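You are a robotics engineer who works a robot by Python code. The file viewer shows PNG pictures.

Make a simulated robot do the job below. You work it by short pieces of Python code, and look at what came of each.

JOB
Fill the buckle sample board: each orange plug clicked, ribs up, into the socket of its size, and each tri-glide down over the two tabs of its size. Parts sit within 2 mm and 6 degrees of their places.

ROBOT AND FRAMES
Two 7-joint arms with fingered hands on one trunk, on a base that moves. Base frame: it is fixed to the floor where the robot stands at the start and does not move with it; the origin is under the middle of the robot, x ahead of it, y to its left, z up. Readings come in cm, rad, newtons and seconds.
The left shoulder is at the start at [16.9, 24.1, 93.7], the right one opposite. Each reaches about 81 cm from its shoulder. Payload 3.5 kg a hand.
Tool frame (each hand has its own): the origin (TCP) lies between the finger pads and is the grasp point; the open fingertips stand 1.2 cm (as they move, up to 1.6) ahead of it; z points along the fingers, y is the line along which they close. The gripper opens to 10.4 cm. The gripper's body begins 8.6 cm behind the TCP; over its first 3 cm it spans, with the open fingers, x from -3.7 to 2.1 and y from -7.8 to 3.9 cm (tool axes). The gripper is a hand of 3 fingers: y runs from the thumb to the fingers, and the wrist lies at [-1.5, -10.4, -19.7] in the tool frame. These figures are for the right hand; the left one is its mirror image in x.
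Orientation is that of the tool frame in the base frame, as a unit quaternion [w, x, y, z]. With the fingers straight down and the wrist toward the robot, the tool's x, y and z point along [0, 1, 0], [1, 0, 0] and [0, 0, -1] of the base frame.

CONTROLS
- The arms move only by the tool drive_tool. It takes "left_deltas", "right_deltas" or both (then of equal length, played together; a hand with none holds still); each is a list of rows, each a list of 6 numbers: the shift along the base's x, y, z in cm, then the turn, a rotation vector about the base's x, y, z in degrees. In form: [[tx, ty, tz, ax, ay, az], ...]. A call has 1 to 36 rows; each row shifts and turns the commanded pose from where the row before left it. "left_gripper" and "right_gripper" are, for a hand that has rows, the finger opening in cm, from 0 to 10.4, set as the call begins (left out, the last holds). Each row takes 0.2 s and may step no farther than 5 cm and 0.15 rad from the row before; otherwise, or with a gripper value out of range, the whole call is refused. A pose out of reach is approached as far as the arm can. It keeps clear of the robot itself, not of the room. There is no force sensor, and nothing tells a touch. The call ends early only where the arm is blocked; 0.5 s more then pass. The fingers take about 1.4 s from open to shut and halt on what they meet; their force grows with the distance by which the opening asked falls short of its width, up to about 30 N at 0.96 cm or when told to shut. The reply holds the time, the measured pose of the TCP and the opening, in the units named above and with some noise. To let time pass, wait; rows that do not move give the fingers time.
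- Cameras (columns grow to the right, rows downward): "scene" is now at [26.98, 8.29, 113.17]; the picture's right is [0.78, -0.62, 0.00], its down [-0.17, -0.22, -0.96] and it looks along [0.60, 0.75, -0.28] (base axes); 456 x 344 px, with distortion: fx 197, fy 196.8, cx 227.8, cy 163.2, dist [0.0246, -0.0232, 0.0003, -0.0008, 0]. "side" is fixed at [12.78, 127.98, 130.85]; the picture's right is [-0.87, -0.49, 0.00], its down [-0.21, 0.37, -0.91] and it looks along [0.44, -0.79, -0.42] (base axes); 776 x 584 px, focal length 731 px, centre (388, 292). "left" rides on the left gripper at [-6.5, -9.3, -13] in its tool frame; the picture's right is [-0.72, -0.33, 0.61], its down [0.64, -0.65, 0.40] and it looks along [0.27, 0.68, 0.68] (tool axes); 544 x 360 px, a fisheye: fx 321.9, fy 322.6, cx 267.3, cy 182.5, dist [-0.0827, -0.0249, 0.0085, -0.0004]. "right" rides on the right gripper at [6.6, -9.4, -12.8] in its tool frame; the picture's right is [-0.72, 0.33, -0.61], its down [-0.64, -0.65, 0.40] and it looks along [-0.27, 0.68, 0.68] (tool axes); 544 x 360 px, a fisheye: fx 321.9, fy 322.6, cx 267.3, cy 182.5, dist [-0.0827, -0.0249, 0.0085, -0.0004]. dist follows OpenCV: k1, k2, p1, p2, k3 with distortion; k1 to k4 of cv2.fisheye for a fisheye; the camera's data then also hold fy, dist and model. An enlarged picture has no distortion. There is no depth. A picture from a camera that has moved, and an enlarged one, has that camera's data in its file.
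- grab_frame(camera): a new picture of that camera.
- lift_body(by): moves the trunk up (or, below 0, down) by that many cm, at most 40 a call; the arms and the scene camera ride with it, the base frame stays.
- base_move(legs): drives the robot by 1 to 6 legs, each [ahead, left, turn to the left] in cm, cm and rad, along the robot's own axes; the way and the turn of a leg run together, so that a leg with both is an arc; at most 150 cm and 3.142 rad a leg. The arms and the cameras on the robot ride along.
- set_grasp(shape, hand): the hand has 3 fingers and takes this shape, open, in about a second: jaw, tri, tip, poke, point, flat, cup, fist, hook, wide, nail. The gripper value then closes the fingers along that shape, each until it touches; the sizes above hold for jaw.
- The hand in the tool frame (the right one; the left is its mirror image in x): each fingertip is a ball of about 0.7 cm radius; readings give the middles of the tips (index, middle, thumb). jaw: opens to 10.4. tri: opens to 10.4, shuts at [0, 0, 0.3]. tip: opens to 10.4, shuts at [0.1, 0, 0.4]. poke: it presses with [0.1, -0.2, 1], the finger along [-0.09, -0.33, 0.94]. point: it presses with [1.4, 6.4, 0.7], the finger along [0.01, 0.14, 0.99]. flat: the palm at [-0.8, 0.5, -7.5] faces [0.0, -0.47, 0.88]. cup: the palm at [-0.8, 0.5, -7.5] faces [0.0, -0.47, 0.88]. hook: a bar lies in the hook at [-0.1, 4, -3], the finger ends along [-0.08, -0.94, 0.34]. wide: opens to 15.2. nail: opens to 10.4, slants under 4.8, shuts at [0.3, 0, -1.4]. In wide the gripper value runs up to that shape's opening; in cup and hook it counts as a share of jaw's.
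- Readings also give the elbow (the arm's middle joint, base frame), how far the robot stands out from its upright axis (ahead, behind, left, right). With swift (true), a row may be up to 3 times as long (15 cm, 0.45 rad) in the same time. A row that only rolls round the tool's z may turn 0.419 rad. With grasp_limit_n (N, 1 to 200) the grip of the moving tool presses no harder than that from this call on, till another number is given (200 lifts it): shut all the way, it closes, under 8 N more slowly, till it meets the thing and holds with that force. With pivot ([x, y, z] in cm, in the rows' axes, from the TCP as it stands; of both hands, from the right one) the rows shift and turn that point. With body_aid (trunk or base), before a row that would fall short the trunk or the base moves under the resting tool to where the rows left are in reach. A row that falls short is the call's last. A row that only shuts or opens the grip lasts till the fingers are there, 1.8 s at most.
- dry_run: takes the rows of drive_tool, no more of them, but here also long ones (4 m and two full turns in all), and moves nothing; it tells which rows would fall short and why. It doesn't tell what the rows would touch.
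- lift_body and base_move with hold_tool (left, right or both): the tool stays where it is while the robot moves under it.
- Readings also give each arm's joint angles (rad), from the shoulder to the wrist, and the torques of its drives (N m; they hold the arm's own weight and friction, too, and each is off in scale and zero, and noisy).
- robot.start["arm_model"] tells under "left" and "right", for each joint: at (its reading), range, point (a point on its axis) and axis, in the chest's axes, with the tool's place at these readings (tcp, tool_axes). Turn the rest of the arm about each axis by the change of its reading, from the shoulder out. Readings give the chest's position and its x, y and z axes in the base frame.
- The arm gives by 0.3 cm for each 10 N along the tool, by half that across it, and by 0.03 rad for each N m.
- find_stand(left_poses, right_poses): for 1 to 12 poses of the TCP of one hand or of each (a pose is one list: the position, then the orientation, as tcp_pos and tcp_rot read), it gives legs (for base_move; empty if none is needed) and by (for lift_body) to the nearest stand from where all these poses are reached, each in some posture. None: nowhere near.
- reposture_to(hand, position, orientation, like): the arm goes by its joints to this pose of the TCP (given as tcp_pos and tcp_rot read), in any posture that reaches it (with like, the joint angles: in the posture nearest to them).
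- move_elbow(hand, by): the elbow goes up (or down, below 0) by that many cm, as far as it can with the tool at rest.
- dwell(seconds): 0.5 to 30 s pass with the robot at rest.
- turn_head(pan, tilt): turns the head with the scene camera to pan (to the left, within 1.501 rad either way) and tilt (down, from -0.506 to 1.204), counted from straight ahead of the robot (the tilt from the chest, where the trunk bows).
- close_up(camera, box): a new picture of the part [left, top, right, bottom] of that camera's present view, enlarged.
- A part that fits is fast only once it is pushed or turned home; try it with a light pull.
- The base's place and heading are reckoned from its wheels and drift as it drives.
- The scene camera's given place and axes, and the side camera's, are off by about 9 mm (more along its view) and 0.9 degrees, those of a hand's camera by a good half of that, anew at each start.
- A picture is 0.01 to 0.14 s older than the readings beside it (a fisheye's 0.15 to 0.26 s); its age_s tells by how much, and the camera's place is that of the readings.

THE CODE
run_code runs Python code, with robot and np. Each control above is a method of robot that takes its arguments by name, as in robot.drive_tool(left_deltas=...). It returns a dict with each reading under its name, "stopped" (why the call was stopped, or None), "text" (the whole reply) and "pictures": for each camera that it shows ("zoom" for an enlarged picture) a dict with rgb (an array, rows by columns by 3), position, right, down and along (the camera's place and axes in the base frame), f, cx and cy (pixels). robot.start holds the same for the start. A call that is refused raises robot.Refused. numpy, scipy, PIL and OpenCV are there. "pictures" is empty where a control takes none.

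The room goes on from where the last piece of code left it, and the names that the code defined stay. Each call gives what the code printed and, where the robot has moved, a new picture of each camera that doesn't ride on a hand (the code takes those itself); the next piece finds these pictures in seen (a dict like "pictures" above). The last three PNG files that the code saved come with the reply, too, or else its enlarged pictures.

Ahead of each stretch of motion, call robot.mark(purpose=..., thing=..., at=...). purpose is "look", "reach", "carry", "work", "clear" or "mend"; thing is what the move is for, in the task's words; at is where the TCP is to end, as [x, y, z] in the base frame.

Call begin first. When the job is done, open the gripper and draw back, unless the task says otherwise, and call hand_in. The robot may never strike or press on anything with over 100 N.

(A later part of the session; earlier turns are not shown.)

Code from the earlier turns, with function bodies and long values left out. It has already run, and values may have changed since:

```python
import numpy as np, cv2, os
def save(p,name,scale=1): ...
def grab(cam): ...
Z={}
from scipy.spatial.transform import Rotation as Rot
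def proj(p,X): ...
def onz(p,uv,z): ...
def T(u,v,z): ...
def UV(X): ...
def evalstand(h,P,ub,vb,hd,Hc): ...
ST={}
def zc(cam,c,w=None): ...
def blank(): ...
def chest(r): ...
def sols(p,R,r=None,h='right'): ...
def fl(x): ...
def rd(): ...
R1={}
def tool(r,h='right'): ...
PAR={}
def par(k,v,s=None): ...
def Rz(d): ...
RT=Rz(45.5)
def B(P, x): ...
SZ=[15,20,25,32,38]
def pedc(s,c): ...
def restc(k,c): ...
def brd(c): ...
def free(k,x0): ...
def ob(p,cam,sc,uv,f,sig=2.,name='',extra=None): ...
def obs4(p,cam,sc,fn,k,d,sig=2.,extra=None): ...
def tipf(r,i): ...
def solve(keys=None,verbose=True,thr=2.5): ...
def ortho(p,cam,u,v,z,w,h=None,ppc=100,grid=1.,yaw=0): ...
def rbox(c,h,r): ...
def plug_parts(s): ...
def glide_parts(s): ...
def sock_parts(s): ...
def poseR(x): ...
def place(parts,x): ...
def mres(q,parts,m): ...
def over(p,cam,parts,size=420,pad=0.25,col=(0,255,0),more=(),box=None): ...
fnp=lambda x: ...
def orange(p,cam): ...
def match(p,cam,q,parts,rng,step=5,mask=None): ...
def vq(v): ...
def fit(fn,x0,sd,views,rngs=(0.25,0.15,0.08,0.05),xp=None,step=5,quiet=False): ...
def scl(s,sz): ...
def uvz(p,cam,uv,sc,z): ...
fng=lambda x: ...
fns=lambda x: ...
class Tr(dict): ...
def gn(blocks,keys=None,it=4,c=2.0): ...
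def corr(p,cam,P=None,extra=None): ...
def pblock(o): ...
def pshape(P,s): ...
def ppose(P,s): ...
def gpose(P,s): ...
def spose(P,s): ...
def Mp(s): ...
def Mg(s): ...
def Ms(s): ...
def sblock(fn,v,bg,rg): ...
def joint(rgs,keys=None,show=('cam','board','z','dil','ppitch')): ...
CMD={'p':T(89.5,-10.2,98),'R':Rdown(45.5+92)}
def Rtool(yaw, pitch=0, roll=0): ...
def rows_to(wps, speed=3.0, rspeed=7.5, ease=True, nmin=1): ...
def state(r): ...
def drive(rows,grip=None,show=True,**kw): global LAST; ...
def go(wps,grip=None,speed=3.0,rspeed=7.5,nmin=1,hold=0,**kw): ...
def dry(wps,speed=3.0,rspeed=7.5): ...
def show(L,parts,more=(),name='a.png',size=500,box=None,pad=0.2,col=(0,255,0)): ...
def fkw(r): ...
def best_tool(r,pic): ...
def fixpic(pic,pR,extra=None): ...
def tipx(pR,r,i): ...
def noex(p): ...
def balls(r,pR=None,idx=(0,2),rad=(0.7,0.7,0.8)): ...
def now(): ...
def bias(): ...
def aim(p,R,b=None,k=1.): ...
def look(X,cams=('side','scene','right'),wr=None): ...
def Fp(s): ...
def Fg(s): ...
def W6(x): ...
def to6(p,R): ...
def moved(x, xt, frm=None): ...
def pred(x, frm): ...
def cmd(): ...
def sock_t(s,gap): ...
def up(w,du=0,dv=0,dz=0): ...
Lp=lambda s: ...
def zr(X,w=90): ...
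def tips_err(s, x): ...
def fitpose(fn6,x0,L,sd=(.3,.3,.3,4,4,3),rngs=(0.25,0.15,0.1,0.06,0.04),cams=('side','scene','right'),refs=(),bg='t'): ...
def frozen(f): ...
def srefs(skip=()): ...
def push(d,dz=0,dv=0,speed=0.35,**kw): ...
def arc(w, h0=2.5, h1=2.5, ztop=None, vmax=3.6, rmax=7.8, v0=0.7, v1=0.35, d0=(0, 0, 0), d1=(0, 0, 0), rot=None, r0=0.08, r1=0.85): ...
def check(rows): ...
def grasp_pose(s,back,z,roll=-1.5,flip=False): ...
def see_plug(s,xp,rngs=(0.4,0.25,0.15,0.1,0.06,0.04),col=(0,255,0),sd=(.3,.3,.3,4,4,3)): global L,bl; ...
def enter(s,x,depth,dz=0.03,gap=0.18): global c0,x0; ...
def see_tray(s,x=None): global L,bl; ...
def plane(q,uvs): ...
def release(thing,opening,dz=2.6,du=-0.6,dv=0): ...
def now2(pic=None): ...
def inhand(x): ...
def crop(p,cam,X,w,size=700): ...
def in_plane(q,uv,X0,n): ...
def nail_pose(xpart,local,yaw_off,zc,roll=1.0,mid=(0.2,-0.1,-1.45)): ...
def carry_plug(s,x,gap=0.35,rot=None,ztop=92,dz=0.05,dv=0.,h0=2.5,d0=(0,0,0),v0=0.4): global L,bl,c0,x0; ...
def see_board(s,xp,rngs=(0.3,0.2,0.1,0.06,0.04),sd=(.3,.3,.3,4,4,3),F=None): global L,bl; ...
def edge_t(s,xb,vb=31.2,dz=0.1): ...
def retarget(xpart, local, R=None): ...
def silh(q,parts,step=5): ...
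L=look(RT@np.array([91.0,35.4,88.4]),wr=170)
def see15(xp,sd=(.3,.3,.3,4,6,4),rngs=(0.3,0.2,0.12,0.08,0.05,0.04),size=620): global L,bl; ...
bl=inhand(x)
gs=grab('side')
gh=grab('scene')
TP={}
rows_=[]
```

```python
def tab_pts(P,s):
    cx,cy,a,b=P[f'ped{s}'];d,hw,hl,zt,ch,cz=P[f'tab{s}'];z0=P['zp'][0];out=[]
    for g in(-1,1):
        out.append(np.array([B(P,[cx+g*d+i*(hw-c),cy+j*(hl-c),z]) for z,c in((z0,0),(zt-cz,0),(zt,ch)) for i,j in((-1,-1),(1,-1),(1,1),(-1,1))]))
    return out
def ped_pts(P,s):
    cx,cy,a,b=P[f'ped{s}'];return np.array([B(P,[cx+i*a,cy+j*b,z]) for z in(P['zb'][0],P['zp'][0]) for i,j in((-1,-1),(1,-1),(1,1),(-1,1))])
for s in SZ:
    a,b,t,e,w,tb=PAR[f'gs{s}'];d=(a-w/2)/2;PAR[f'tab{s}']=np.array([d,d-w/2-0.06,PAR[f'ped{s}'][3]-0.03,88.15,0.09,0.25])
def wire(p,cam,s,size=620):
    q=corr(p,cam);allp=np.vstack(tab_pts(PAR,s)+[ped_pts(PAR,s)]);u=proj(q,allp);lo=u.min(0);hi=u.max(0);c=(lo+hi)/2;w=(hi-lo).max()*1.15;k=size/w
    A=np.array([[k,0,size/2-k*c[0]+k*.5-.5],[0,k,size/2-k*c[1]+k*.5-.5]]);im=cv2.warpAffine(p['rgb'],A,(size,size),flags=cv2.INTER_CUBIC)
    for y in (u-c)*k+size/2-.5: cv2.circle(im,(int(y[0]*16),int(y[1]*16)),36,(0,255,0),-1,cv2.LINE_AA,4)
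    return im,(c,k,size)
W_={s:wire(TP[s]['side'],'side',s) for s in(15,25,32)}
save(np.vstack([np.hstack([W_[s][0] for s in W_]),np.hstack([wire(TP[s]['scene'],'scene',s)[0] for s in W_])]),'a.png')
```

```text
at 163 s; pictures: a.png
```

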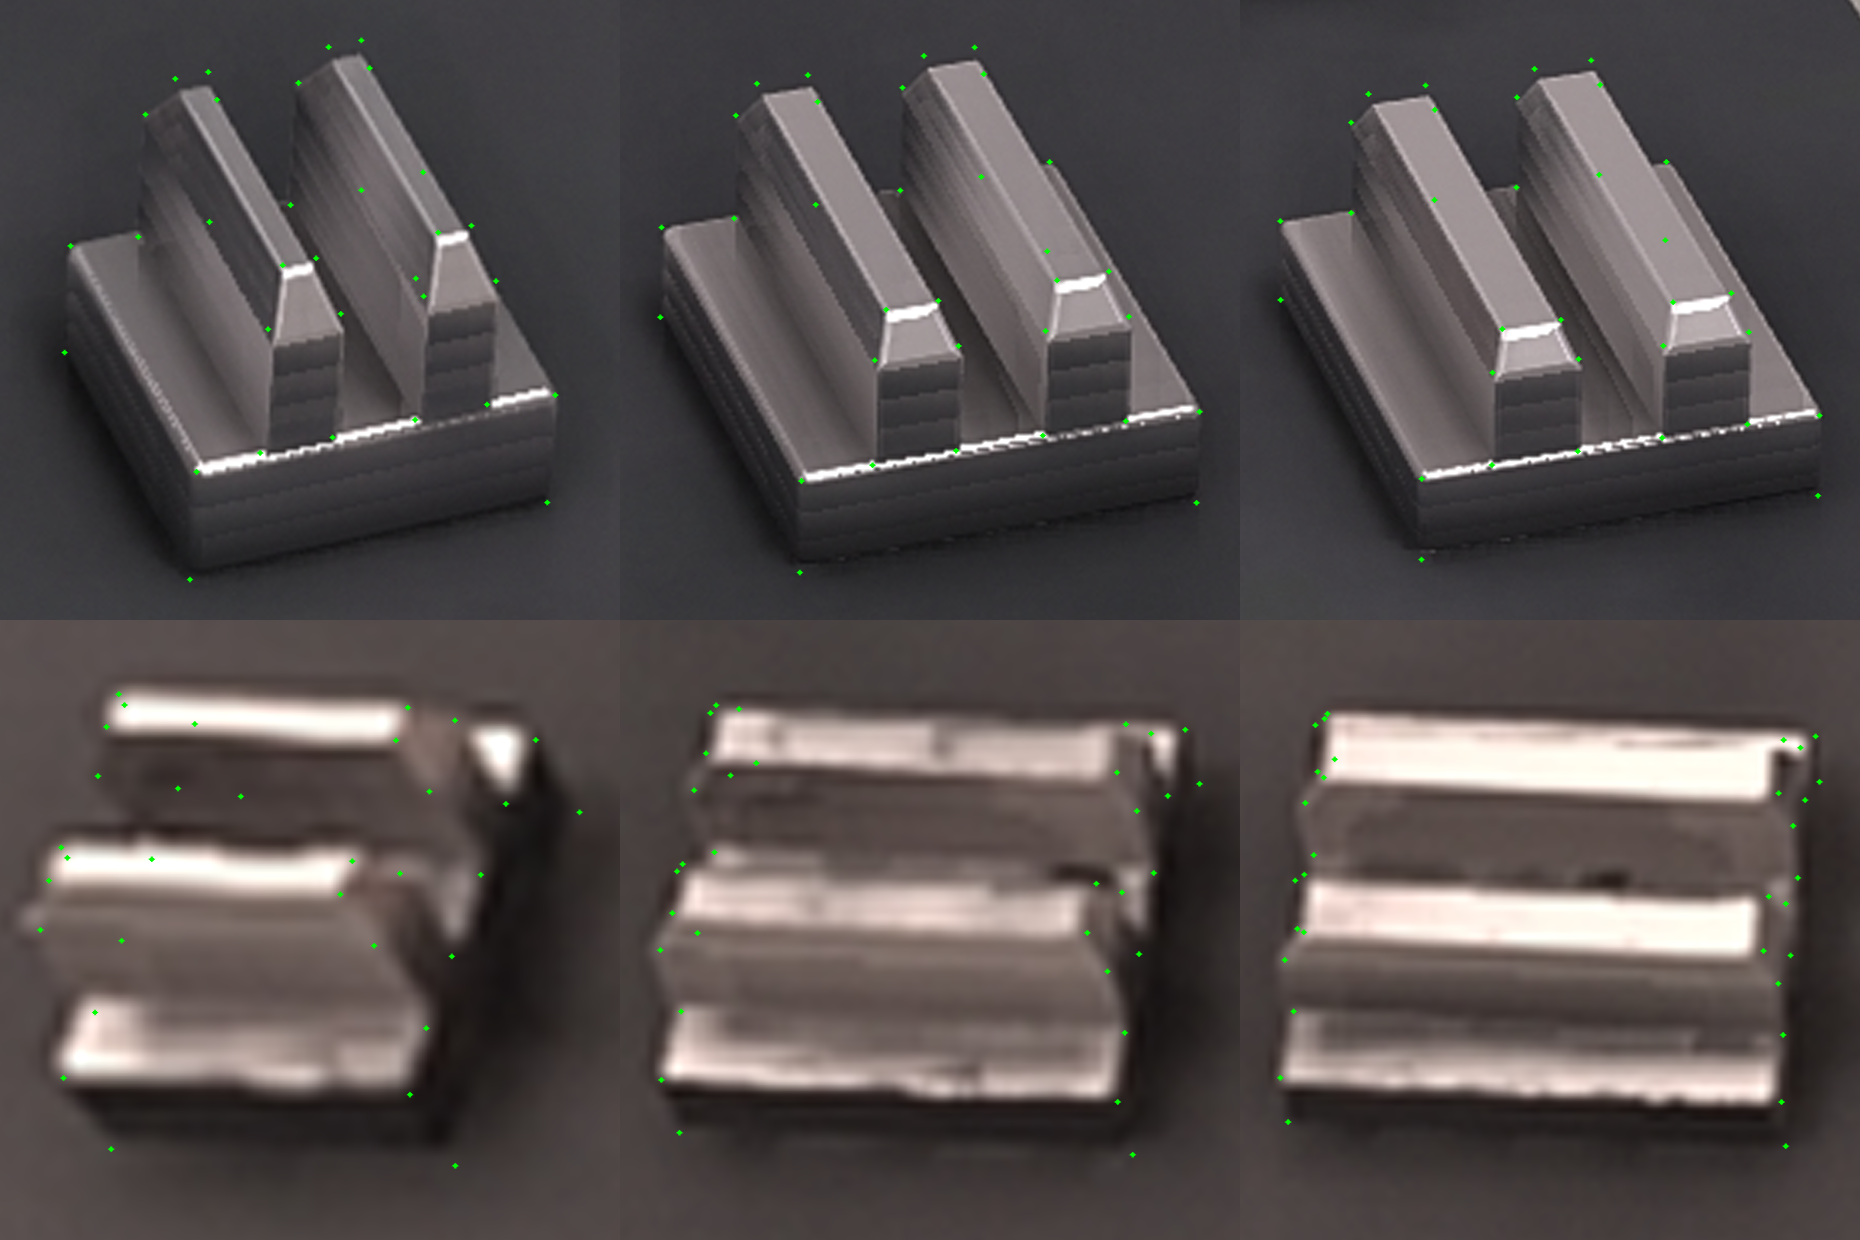

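```python
for s in SZ: PAR[f'tab{s}'][3:]=[88.10,0.12,0.29]
def find(o,path,depth=0,out=None):
    out=[] if out is None else out
    if isinstance(o,dict):
        if 'rgb' in o and 'position' in o: out.append((path,o));return out
        if depth<3:
            for k,v in list(o.items())[:60]: find(v,f'{path}[{k!r}]',depth+1,out)
    elif isinstance(o,(list,tuple)) and depth<3:
        for i,v in enumerate(o[:60]): find(v,f'{path}[{i}]',depth+1,out)
    return out
ALL=[];ids=set()
for k,v in list(globals().items()):
    if k.startswith('_') or k in('ALL',):continue
    for pth,o in find(v,k):
        if id(o) not in ids: ids.add(id(o));ALL.append((pth,o))
for pth,o in ALL:
    hit=[]
    for nm,X in (('g20',T(81.06,-23.16,86.3)),('g38',T(81.24,-30.45,86.3)),('g25',T(78.5,-18.56,85.6)),('g32',T(98,-9.8,85.6)),('g15',T(87.8,-31,85.6)),('r1',T(80.94,-10.96,86))):
        d=(X-o['position'])@np.array(o['along'])
        if d>2:
            u=proj(o,X)[0]
            if 0<u[0]<o['rgb'].shape[1] and 0<u[1]<o['rgb'].shape[0]: hit.append((nm,int(o['f']/d)))
    if hit and max(h[1] for h in hit)>14:print(pth,np.round(UV(o['position']),0),hit)
```

```text
Z['a'] [100.  81. 131.] [('g15', 39)]
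Z['b'] [100.  81. 131.] [('g20', 41), ('g38', 39), ('g25', 42), ('g15', 39), ('r1', 45)]
Z['c'] [100.  81. 131.] [('g32', 48)]
Z['d'] [100.  81. 131.] [('g32', 15)]
Z['e'] [100.  81. 131.] [('g20', 19), ('g38', 18), ('g25', 20), ('g32', 23), ('g15', 19), ('r1', 21)]
ST['sc3'] [ 25. -13. 113.] [('g20', 19), ('g25', 20), ('g32', 15), ('r1', 19)]
ST['sc4'] [ 25. -13. 113.] [('g20', 19), ('g38', 19), ('g25', 20), ('g15', 17)]
ST['sc5'] [ 25. -13. 113.] [('g38', 19), ('g15', 17)]
ST['sd0'] [100.  81. 131.] [('g15', 36)]
ST['sd1'] [100.  81. 131.] [('g32', 44)]
ST['sd2'] [100.  81. 131.] [('g20', 38), ('g38', 36), ('g25', 39), ('g15', 36)]
ST['sd3'] [100.  81. 131.] [('g20', 38), ('g38', 36), ('g25', 39), ('r1', 42)]
ST['sd4'] [100.  81. 131.] [('g32', 44)]
ST['l'] [ 45.   6. 128.] [('g20', 24), ('g38', 23), ('g25', 25), ('g15', 21)]
ST['l2'] [ 45.   6. 128.] [('g20', 25), ('g25', 26), ('g32', 22), ('r1', 26)]
H1['t1'] [ 50.   5. 144.] [('g20', 18), ('g25', 19), ('g32', 15), ('r1', 18)]
H1['t2'] [ 50.   5. 144.] [('g20', 18), ('g38', 19), ('g25', 19), ('g15', 17)]
H1['ft'] [ 50.   5. 144.] [('g32', 15)]
H1['t3'] [ 50.   5. 144.] [('g15', 17)]
H1['t4'] [ 50.   5. 144.] [('g20', 18), ('g25', 19), ('r1', 18)]
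R1['full'] [ 83. -20. 111.] [('g20', 23), ('g25', 19), ('g32', 11), ('r1', 14)]
R1['rest'] [ 83. -20. 111.] [('g20', 45), ('g25', 36), ('r1', 27)]
R1['th'] [ 83. -20. 111.] [('g32', 49)]
S1['ft'] [100.  81. 131.] [('g20', 38), ('g38', 36), ('g15', 36)]
LK['p25h'][0]['side'] [100.  81. 131.] [('g20', 38), ('g32', 44), ('g15', 36)]
LK['p25h'][0]['scene'] [ 50.   5. 144.] [('g32', 15)]
LK['p25h'][0]['right'] [ 84. -20. 101.] [('g32', 47)]
R2['rest'] [ 84. -20. 101.] [('r1', 39)]
N1['h'] [ 50.   5. 144.] [('g15', 17)]
TP[38]['side'] [100.  81. 131.] [('r1', 42)]
at 163 s; pictures: none, as the robot has not moved
```

```python
def crop(p,cam,X,h,size=460):
    box=X+np.array([[a,b,c] for a in(-h,h) for b in(-h,h) for c in(-.3,.3)]);return over(p,cam,[box],size,0.0,col=None,box=box)
G={s:RT@gpose(PAR,s)[:3] for s in SZ}
r1_=[crop(Z['b'],'side',G[20],1.6),crop(Z['b'],'side',G[38],2.0),crop(Z['b'],'side',G[25]+T(1,0.5,0),2.2),crop(R1['rest'],'right',G[25]+T(1.2,-2,0),3.2)]
r2_=[crop(ST['sc4'],'scene',G[20],1.8),crop(ST['sc4'],'scene',G[38],2.2),crop(ST['l'],'left',G[38],2.2),crop(R1['th'],'right',G[32]+T(0,1,0),3.5)]
save(np.vstack([np.hstack(r1_),np.hstack(r2_)]),'a.png')
```

```text
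Traceback (most recent call last):
  File "code119", line 5, in <module>
    r2_=[crop(ST['sc4'],'scene',G[20],1.8),crop(ST['sc4'],'scene',G[38],2.2),crop(ST['l'],'left',G[38],2.2),crop(R1['th'],'right',G[32]+T(0,1,0),3.5)]
                                                                             ~~~~^^^^^^^^^^^^^^^^^^^^^^^^^^
  File "code119", line 2, in crop
    box=X+np.array([[a,b,c] for a in(-h,h) for b in(-h,h) for c in(-.3,.3)]);return over(p,cam,[box],size,0.0,col=None,box=box)
                                                                                    ~~~~^^^^^^^^^^^^^^^^^^^^^^^^^^^^^^^^^^^^^^^
  File "code23", line 86, in over
    q=corr(p,cam) if cam else p;u=proj(q,np.concatenate(parts) if box is None else box);lo=u.min(0);hi=u.max(0);c=(lo+hi)/2;w=(hi-lo).max()*(1+pad);s=size/w
      ~~~~^^^^^^^
  File "code30", line 29, in corr
    P=PAR if P is None else P;d=P['cam_'+cam].copy()
                                ~^^^^^^^^^^^^
KeyError: 'cam_left'
at 163 s; pictures: none, as the robot has not moved
```

```python
r2_=[crop(ST['sc4'],'scene',G[20],1.8),crop(ST['sc4'],'scene',G[38],2.2),crop(ST['l'],None,G[38]+T(0,3,0),5),crop(R1['th'],'right',G[32]+T(0,1,0),3.5)]
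save(np.vstack([np.hstack(r1_),np.hstack(r2_)]),'a.png')
```

```text
at 163 s; pictures: a.png
```

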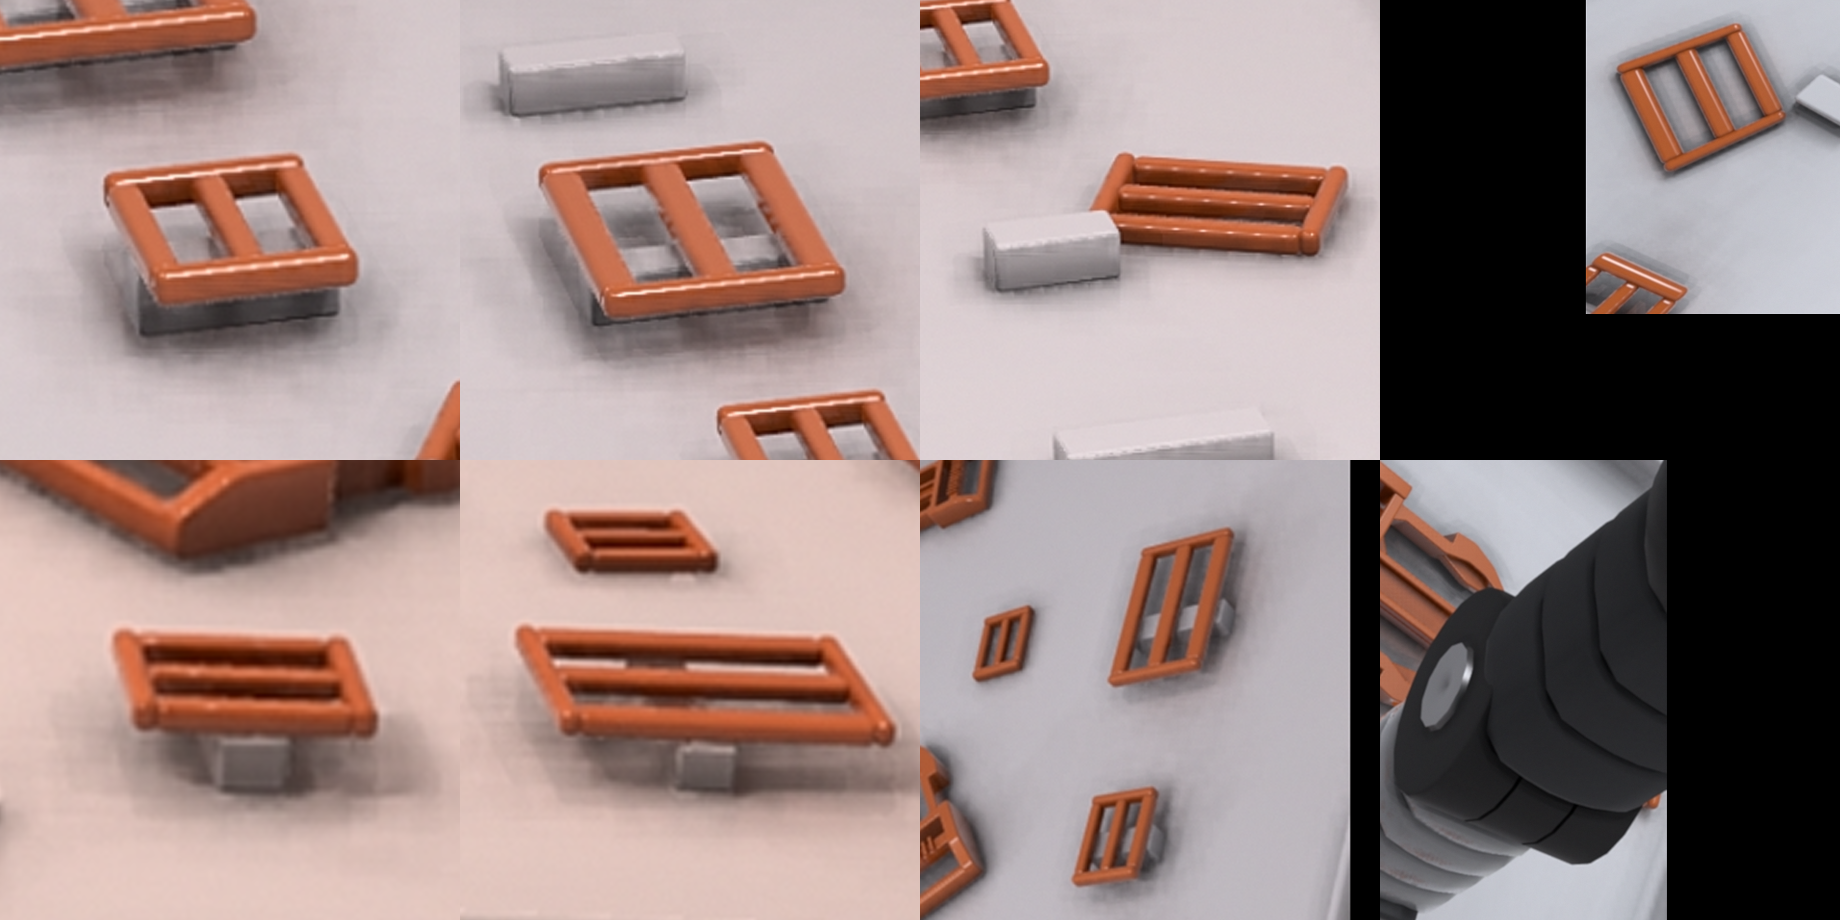

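```python
ZT=85.45
xg=gpose(PAR,15);print(xg)
wp=nail_pose(xg,(0,0,0),0,ZT+0.85,mid=(0.2,0,-1.42));wh=up(wp,-0.2,0,0.55);print(UV(wh[0]))
rows=[[0.]*6]*3+arc(wh,h0=2.8,h1=3.0,ztop=91.8,vmax=4.2,d0=(-1.5,0,0),v0=0.5)
check(rows)
P_=UV(CMD['p'])+np.cumsum([UV(np.array(r[:3])) for r in rows],0);print(np.round(P_,1).tolist())
def gtarget(s,dz=0): return np.r_[UV(B(PAR,[PAR[f'ped{s}'][0]-0.015,PAR[f'ped{s}'][1],87.22+0.2+dz])),0.78,0,0]
for s in SZ: print(s,gtarget(s))
```

```text
[ 87.79 -31.06  85.65   4.28   0.     0.  ]
[ 87.58 -31.27  85.43]
29 rows: every row is in reach
[[90.7, 35.3, 86.7], [90.7, 35.3, 86.7], [90.7, 35.3, 86.7], [90.5, 35.3, 87.5], [90.1, 35.3, 88.9], [89.6, 34.5, 90.6], [89.2, 32.2, 91.6], [89.1, 29.1, 91.8], [89.0, 25.5, 91.8], [88.9, 21.5, 91.8], [88.8, 17.4, 91.8], [88.7, 13.4, 91.8], [88.6, 9.3, 91.8], [88.5, 5.3, 91.8], [88.4, 1.2, 91.8], [88.3, -2.8, 91.8], [88.2, -6.9, 91.8], [88.1, -10.9, 91.8], [88.0, -15.0, 91.8], [87.9, -18.7, 91.8], [87.8, -22.1, 91.8], [87.7, -25.1, 91.8], [87.7, -27.8, 91.7], [87.6, -29.8, 90.8], [87.6, -30.9, 89.3], [87.6, -31.2, 87.8], [87.6, -31.3, 86.6], [87.6, -31.3, 85.9], [87.6, -31.3, 85.4]]
15 [79.9  35.22 87.42  0.78  0.    0.  ]
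20 [79.98 27.71 87.42  0.78  0.    0.  ]
25 [80.08 20.21 87.42  0.78  0.    0.  ]
32 [80.17 12.7  87.42  0.78  0.    0.  ]
38 [80.25  5.19 87.42  0.78  0.    0.  ]
at 163 s; pictures: scene, side
```

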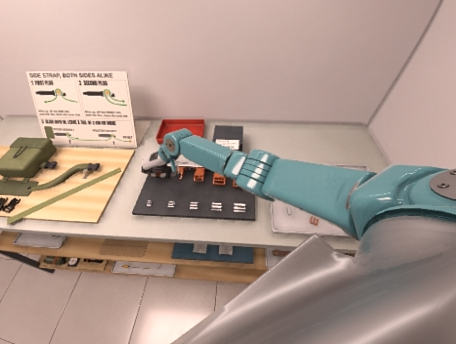

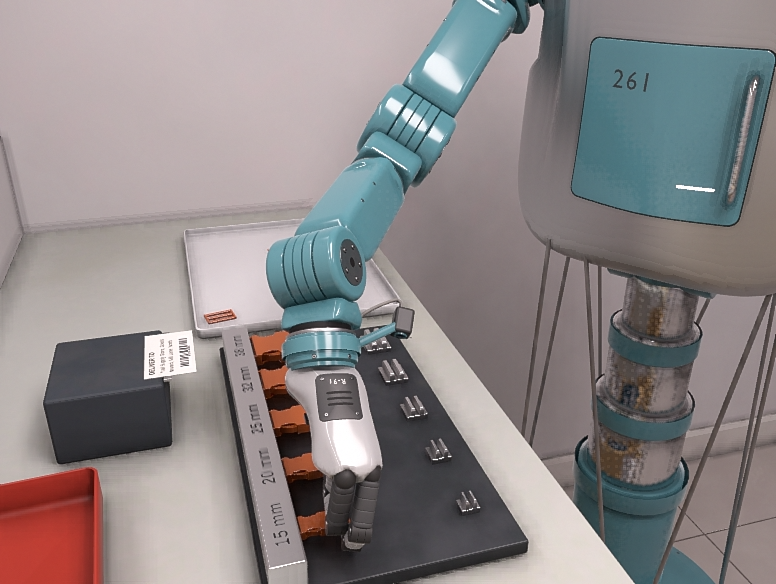

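```python
print('front wall',UV(onz(corr(gs,'side'),np.array([402.,308.]),86.85)) if True else '')
xg=gpose(PAR,38);print(xg)
wp=nail_pose(xg,(0,0,0),90,86.13+0.72,mid=(0.2,0,-1.42));wh=up(wp,-0.2,0,1.1);print(UV(wh[0]))
sv=cmd();pre=[[0.]*6]*3+[fl(np.r_[T(-0.8,0,2.8)*f,0,0,0]) for f in(0.2,0.35,0.45)]
CMD['p']=CMD['p']+T(-0.8,0,2.8);rows=arc(wh,h0=0.5,h1=2.5,ztop=91.5,vmax=4.2,v0=1.2);CMD['p'],CMD['R']=sv
ok=check(pre+rows+[fl(np.r_[0,0,-1.3,0,0,0])])
if ok:
    release('15 mm plug',2.7,dz=2.8,du=-0.8)
    robot.mark(purpose='reach',thing='38 mm tri-glide',at=fl(wp[0]))
    drive(rows,grip=4.8)
    def see_g(s,xp,rngs=(0.3,0.2,0.1,0.06,0.04),sd=(.3,.3,.3,4,4,4),bg='t',refs=(),size=620,more=[],cams=('side','scene','right')):
        global L,bl
        F=Fg(s);L=look(RT@xp[:3],wr=130+2*s,cams=cams)
        x=fitpose(F,xp,L,bg=bg,rngs=rngs,sd=sd,refs=refs,cams=cams);bl=inhand(x)
        show(L,F(x),[(bl+more,(0,255,255))],size=size);return x
    x=see_g(38,xg,sd=(.05,.05,.02,1,.3,.3),cams=('side','right'))
```

```text
front wall [[74.21 -3.41 86.85]]
[ 81.24 -30.45  86.33   0.64   0.     0.  ]
[ 81.24 -30.47  86.53]
31 rows: every row is in reach
t 171.2 stop None tcp [ 81.64 -30.16  86.46] err [ 0.4   0.31 -0.07] [ 0.17  0.1  -0.24] open 4.78 tips [[0.05, 3.19, -1.42], [-0.88, -0.43, -4.79], [0.09, -3.17, -1.42]] 
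 q [1.36, 1.901, -2.302, 1.618, 2.742, -0.7, -2.189] elbow [ 67.4  -41.95 129.81] tq [-0.04, 2.48, 4.37, -0.4, 0.24, -0.19, -0.05] chest z 129.51
["right joints allow a turn about the tool's z of: [1.745, -2.443]"]
fit [ 81.27 -30.44  86.34   0.87   0.2   -0.05] sd [0.01 0.03 0.01 0.18 0.22 0.11] [(80, 0.07), (200, 0.1)] e [-0.02 -0.02 -0.04  0.15 -0.04 -0.07] h [0. 0. 0. 0. 0. 0.]
balls in part [array([0.25, 3.49, 1.59]), array([ 0.18, -2.87,  1.67])] tcp by eye [ 81.55 -30.15  86.54] minus cmd [0.31 0.32 0.01]
at 171 s; pictures: scene, side, a.png
```

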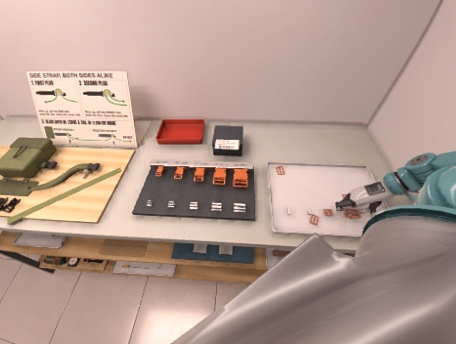

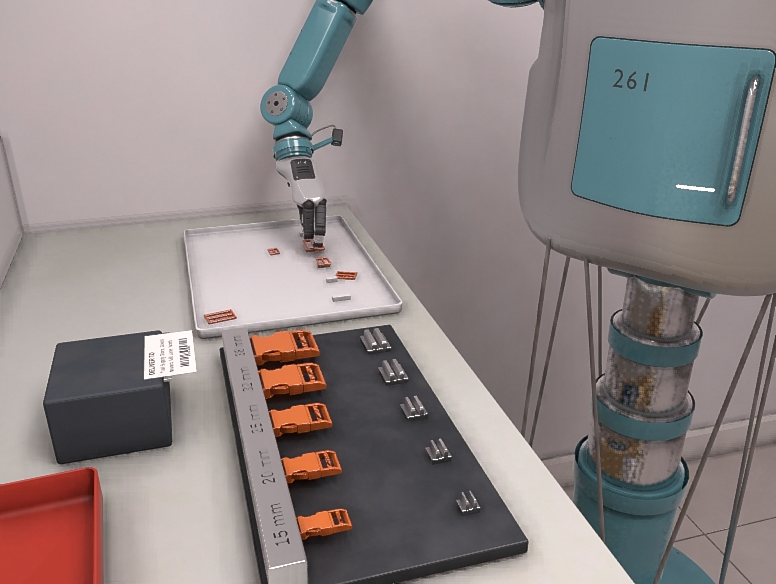

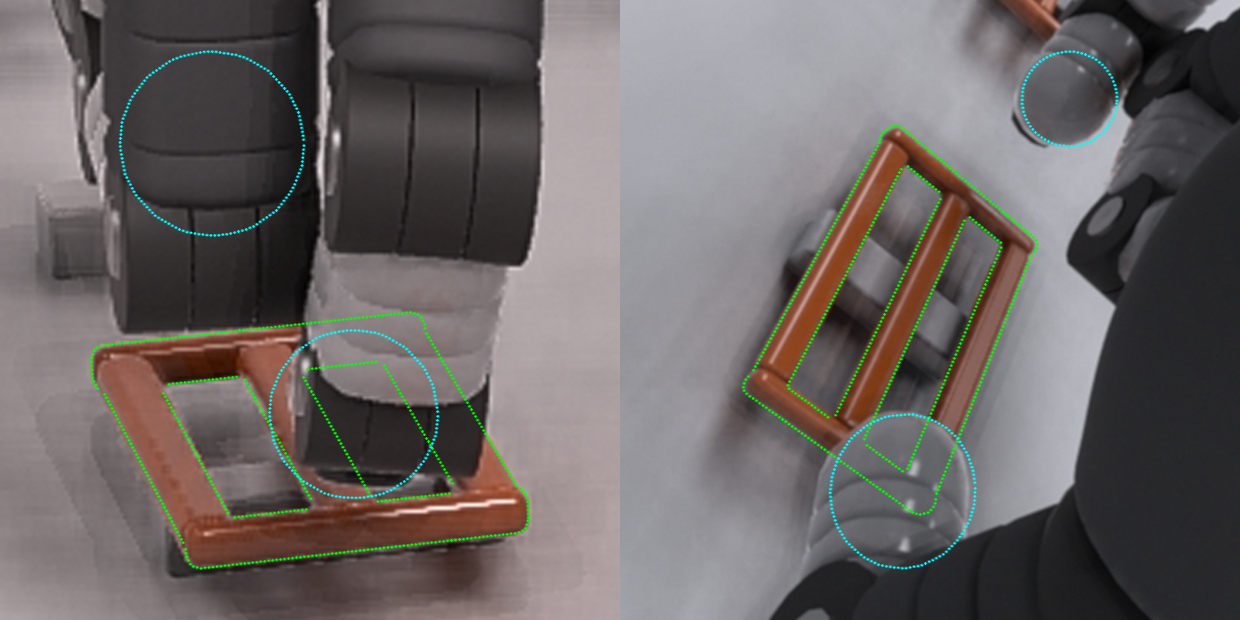

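```python
xg=x.copy();w=retarget(xg,(0,-0.0,0.47));d=UV(w[0]-CMD['p']);print(d)
c=cmd()
drive(rows_to([up(c,d[0],d[1],-0.3),w],speed=0.4,ease=False))
x=see_g(38,xg,sd=(.05,.05,.02,1,.3,.3),cams=('side','right'))
```

```text
[-0.22 -0.36 -1.16]
t 172.4 stop None tcp [ 81.19 -30.81  85.57] err [0.16 0.02 0.2 ] [ 0.17  0.1  -0.24] open 4.78 tips [[0.05, 3.19, -1.42], [-0.88, -0.43, -4.79], [0.09, -3.17, -1.42]] 
 q [1.408, 1.881, -2.381, 1.583, 2.784, -0.696, -2.241] elbow [ 68.03 -41.93 129.13] tq [0.23, 1.82, 4.23, -0.56, 0.23, -0.2, -0.03] chest z 129.51
["right joints allow a turn about the tool's z of: [1.745, -2.618]"]
fit [ 81.28 -30.44  86.33   1.03   0.08   0.04] sd [0.01 0.03 0.01 0.16 0.25 0.15] [(42, 0.12), (214, 0.11)] e [ 0.03 -0.    0.03  0.09  0.08 -0.08] h [0. 0. 0. 0. 0. 0.]
balls in part [array([-0.07,  3.02,  0.6 ]), array([-0.16, -3.33,  0.68])] tcp by eye [ 81.24 -30.63  85.54] minus cmd [0.22 0.21 0.17]
at 172 s; pictures: scene, side, a.png
```

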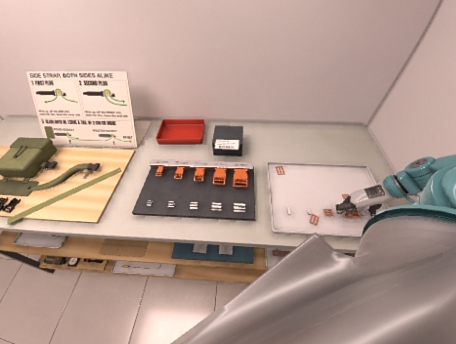

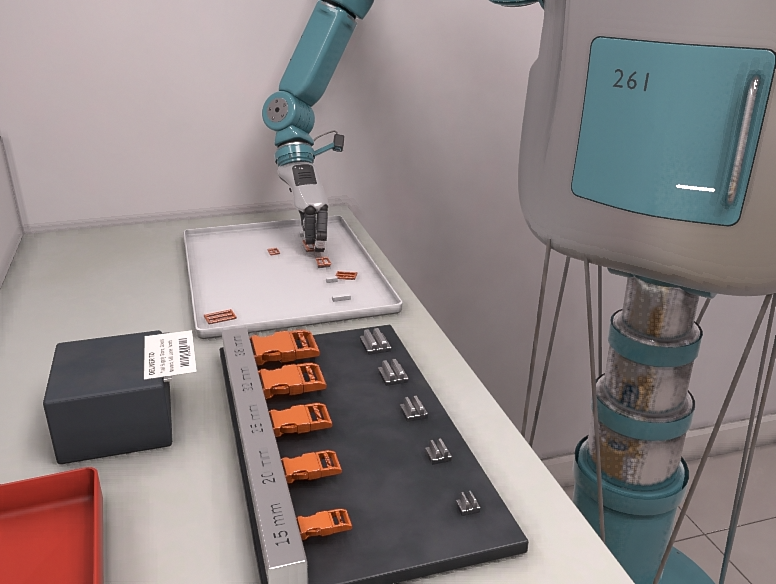

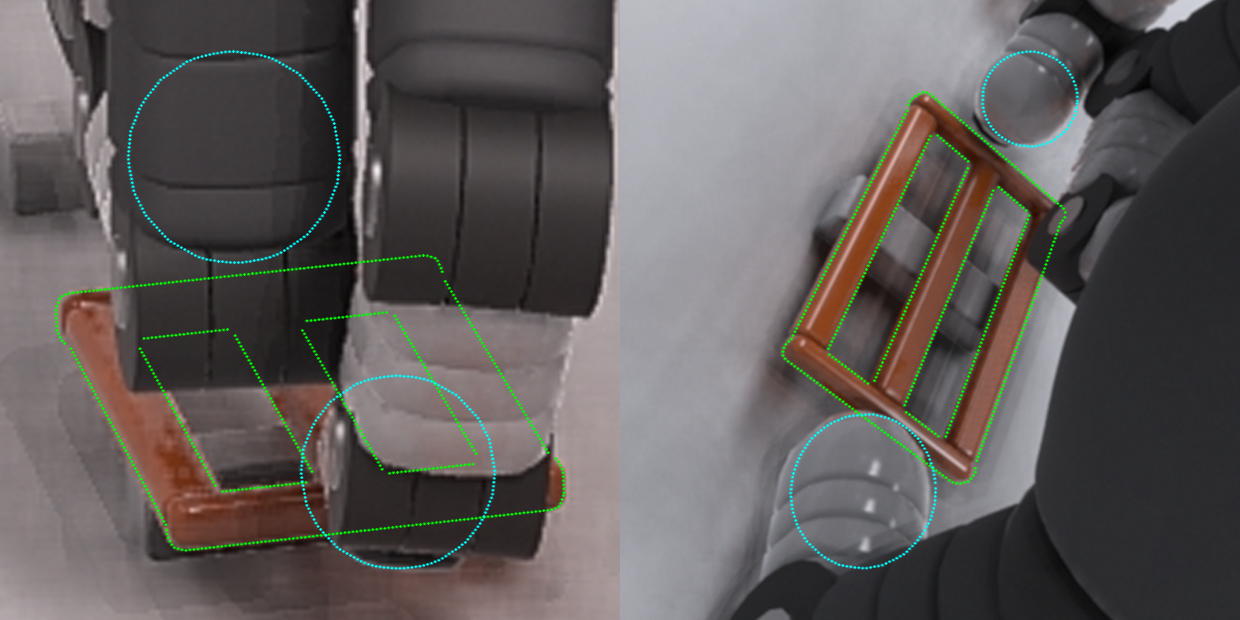

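```python
drive([fl(np.r_[T(0.08,0.12,-0.17),0,0,0])],show=False)
drive([[0.]*6]*3,grip=0,grasp_limit_n=3)
x=see_g(38,xg,sd=(.2,.2,.1,3,4,4),cams=('side','right'))
```

```text
t 174.2 stop None tcp [ 81.34 -30.63  85.57] err [0.24 0.09 0.37] [ 0.17  0.1  -0.24] open 4.05 tips [[0.09, 2.8, -1.36], [-0.85, -0.35, -5.34], [0.07, -2.85, -1.39]] 
 q [1.414, 1.874, -2.388, 1.58, 2.787, -0.693, -2.241] elbow [ 67.64 -41.55 128.97] tq [0.32, 1.88, 3.77, -0.29, 0.23, -0.21, -0.03] chest z 129.52
["right joints allow a turn about the tool's z of: [1.745, -2.618]"]
fit [ 81.27 -30.55  86.33   2.33   0.01   3.88] sd [0.01 0.06 0.02 0.17 0.28 0.18] [(41, 0.12), (197, 0.13)] e [-0.    0.01  0.05  0.07 -0.06 -0.06] h [0. 0. 0. 0. 0. 0.]
balls in part [array([0.09, 2.94, 0.2 ]), array([-0.06, -2.69,  0.68])] tcp by eye [ 81.36 -30.45  85.41] minus cmd [0.25 0.27 0.2 ]
at 174 s; pictures: scene, side, a.png
```

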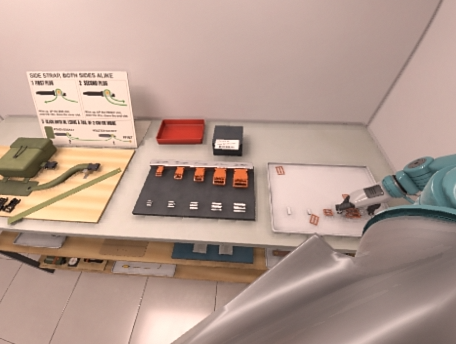

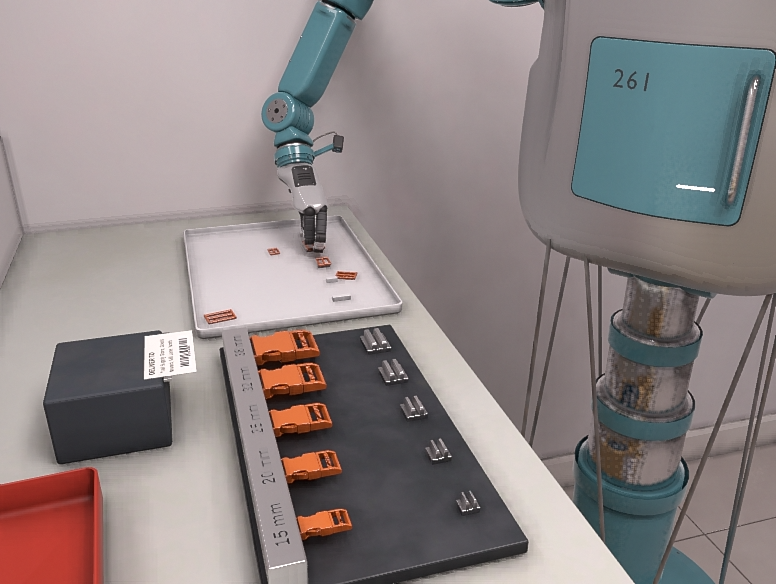

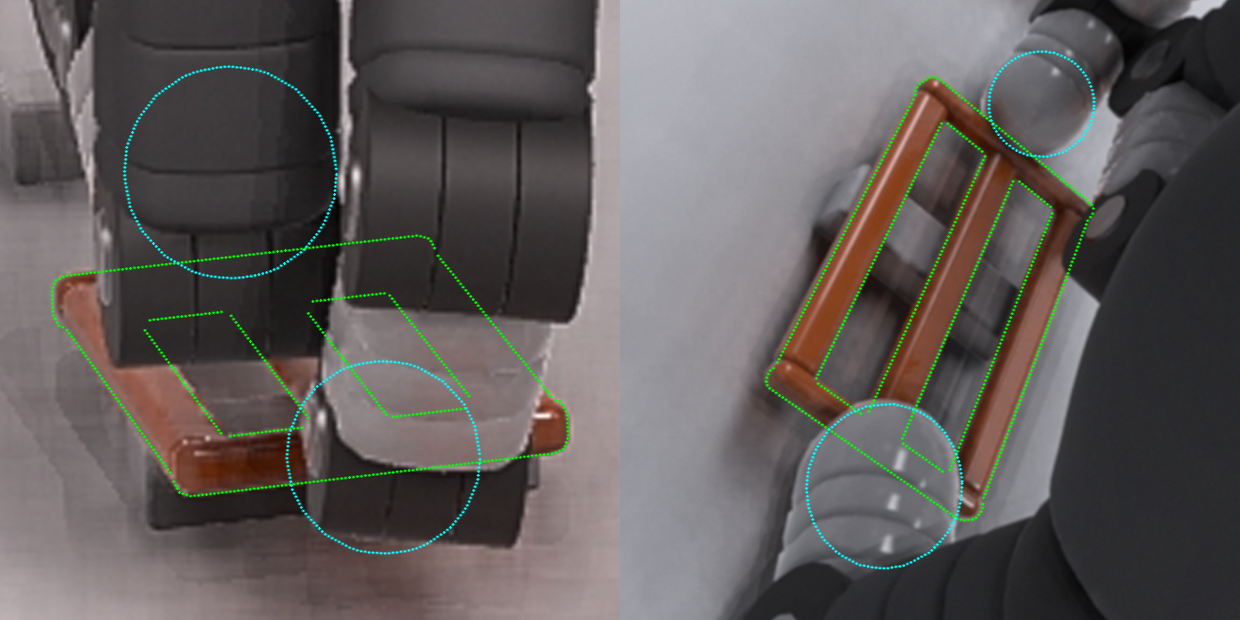

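```python
robot.mark(purpose='carry',thing='38 mm tri-glide to its tabs',at=fl(T(80.25,5.2,86.6)))
c0=cmd();x0=x.copy()
drive([fl([0,0,d,0,0,0]) for d in(0.3,0.5,0.8,0.8)])
x=see_g(38,pred(x0,c0),sd=(.3,.3,.3,3,5,5),cams=('side','right'),rngs=(0.4,0.3,0.2,0.1,0.06,0.04))
```

```text
t 175.4 stop None tcp [ 81.37 -30.4   87.77] err [0.27 0.31 0.17] [ 0.13 -0.   -0.09] open 4.05 tips [[0.09, 2.8, -1.36], [-0.85, -0.35, -5.34], [0.06, -2.77, -1.46]] 
 q [1.326, 1.936, -2.239, 1.649, 2.697, -0.716, -2.149] elbow [ 66.59 -42.61 130.25] tq [-0.21, 3.08, 4.43, -0.33, 0.28, -0.31, -0.04] chest z 129.52
["right joints allow a turn about the tool's z of: [1.745, -2.443]"]
fit [ 81.26 -30.49  88.65   2.24  -2.52   3.85] sd [0.01 0.06 0.02 0.18 0.31 0.18] [(43, 0.11), (240, 0.12)] e [-0.01 -0.    0.02  0.06 -0.02 -0.03] h [0. 0. 0. 0. 0. 0.]
balls in part [array([0.13, 2.96, 0.18]), array([ 0.01, -2.58,  0.74])] tcp by eye [ 81.38 -30.37  87.71] minus cmd [0.27 0.35 0.11]
at 175 s; pictures: scene, side, a.png
```

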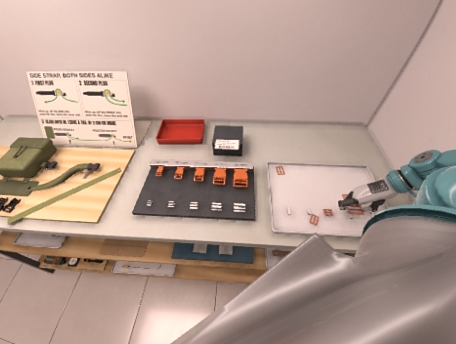

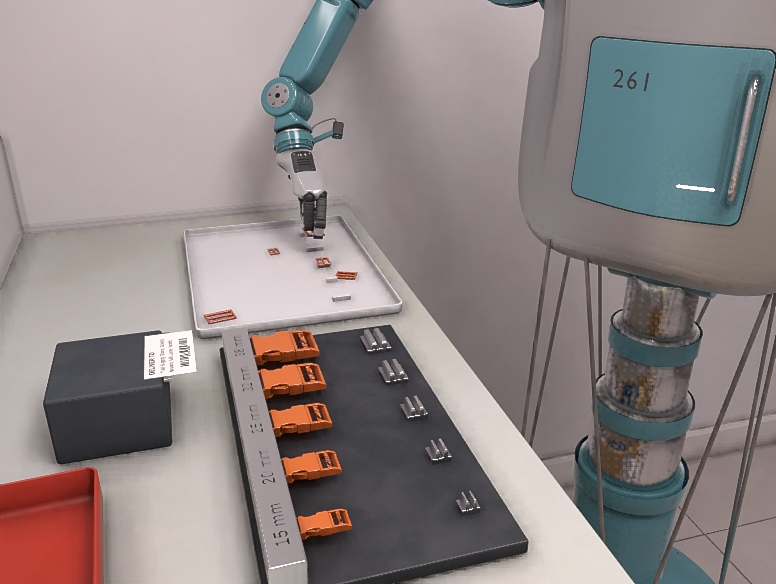

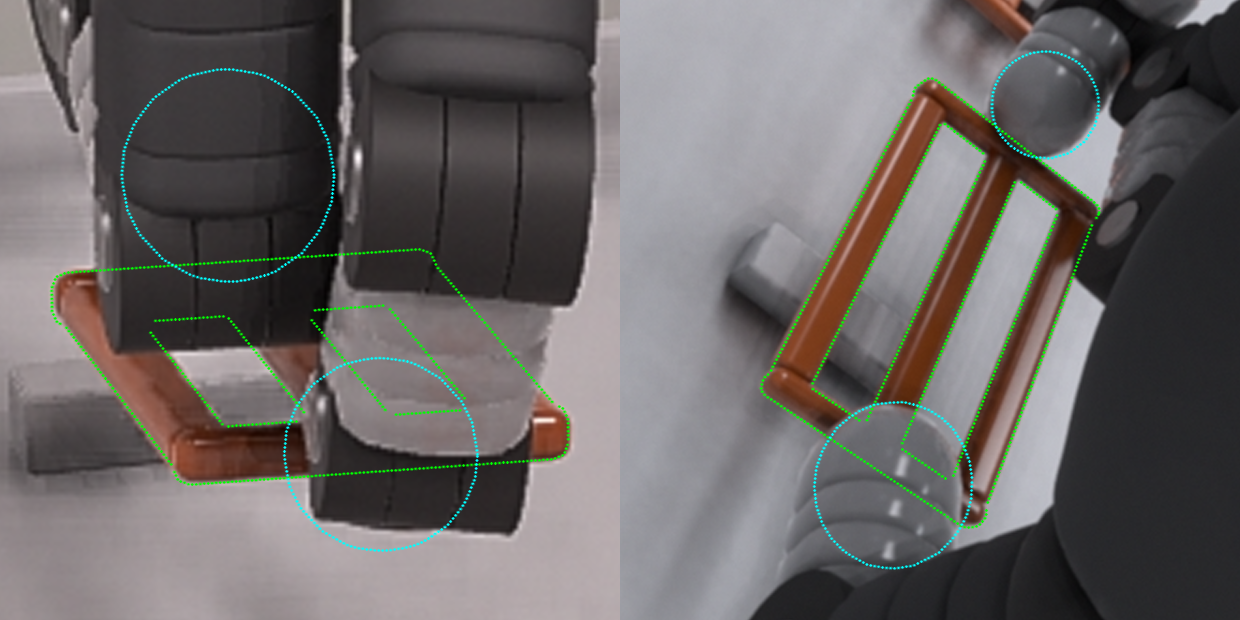

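```python
def tabs_model(s): return tab_pts(PAR,s)
def gerr(s,x):
    t=gtarget(s);d=poseR(t).T@(x[:3]-t[:3]);e=Rot.from_matrix(poseR(t).T@poseR(x)).as_euler('ZYX',degrees=True);print('off target',d,'yaw,pitch,roll',e,'bottom over tab top',round(x[2]-0.2-88.1,2));return d
def plug_refs(): return [frozen(Ms(s)) for s in SZ]
def see_gb(s,xp,rngs=(0.4,0.3,0.2,0.1,0.06,0.04),sd=(.3,.3,.3,3,4,4)):
    x=see_g(s,xp,rngs=rngs,sd=sd,bg='b',more=tabs_model(s));gerr(s,x);return x
def carry_g(s,x,xt,ztop,h0=1.0,h1=1.5,vmax=3.4,rot=None):
    global c0,x0
    c0=cmd();x0=x.copy();w=moved(x,xt);rows=arc(w,h0=h0,h1=h1,ztop=ztop,vmax=vmax,v0=0.9,rot=rot)
    if check(rows):
        drive(rows);return see_gb(s,pred(x0,c0))
x=carry_g(38,x,gtarget(38,1.35),89.8)
```

```text
17 rows: every row is in reach
t 179.2 stop None tcp [80.4   4.97 87.84] err [0.35 0.08 0.09] [-0.01 -0.52 -0.14] open 4.05 tips [[0.09, 2.8, -1.36], [-0.85, -0.35, -5.34], [0.06, -2.77, -1.46]] 
 q [0.876, 1.19, -1.443, 2.042, 1.045, -0.634, 0.047] elbow [ 81.09 -29.22 120.16] tq [7.96, 3.28, 6.54, 2.8, 0.01, 0.61, -0.05] chest z 129.54
["right joints allow a turn about the tool's z of: [1.745, -3.316]"]
fit [80.45  5.1  88.75  0.54 -3.25 -0.24] sd [0.01 0.03 0.02 0.14 0.3  0.14] [(49, 0.11), (182, 0.21), (235, 0.09)] e [ 0.05 -0.01  0.02  0.04  0.21  0.  ] h [ 0.02 -0.   -0.    0.    0.01 -0.  ]
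balls in part [array([0.1 , 2.92, 0.27]), array([ 0.02, -2.63,  0.81])] tcp by eye [80.5   5.12 87.89] minus cmd [0.45 0.22 0.14]
off target [ 0.19 -0.09  1.33] yaw,pitch,roll [-0.24 -3.25 -0.24] bottom over tab top 0.45
at 179 s; pictures: scene, side, a.png
```

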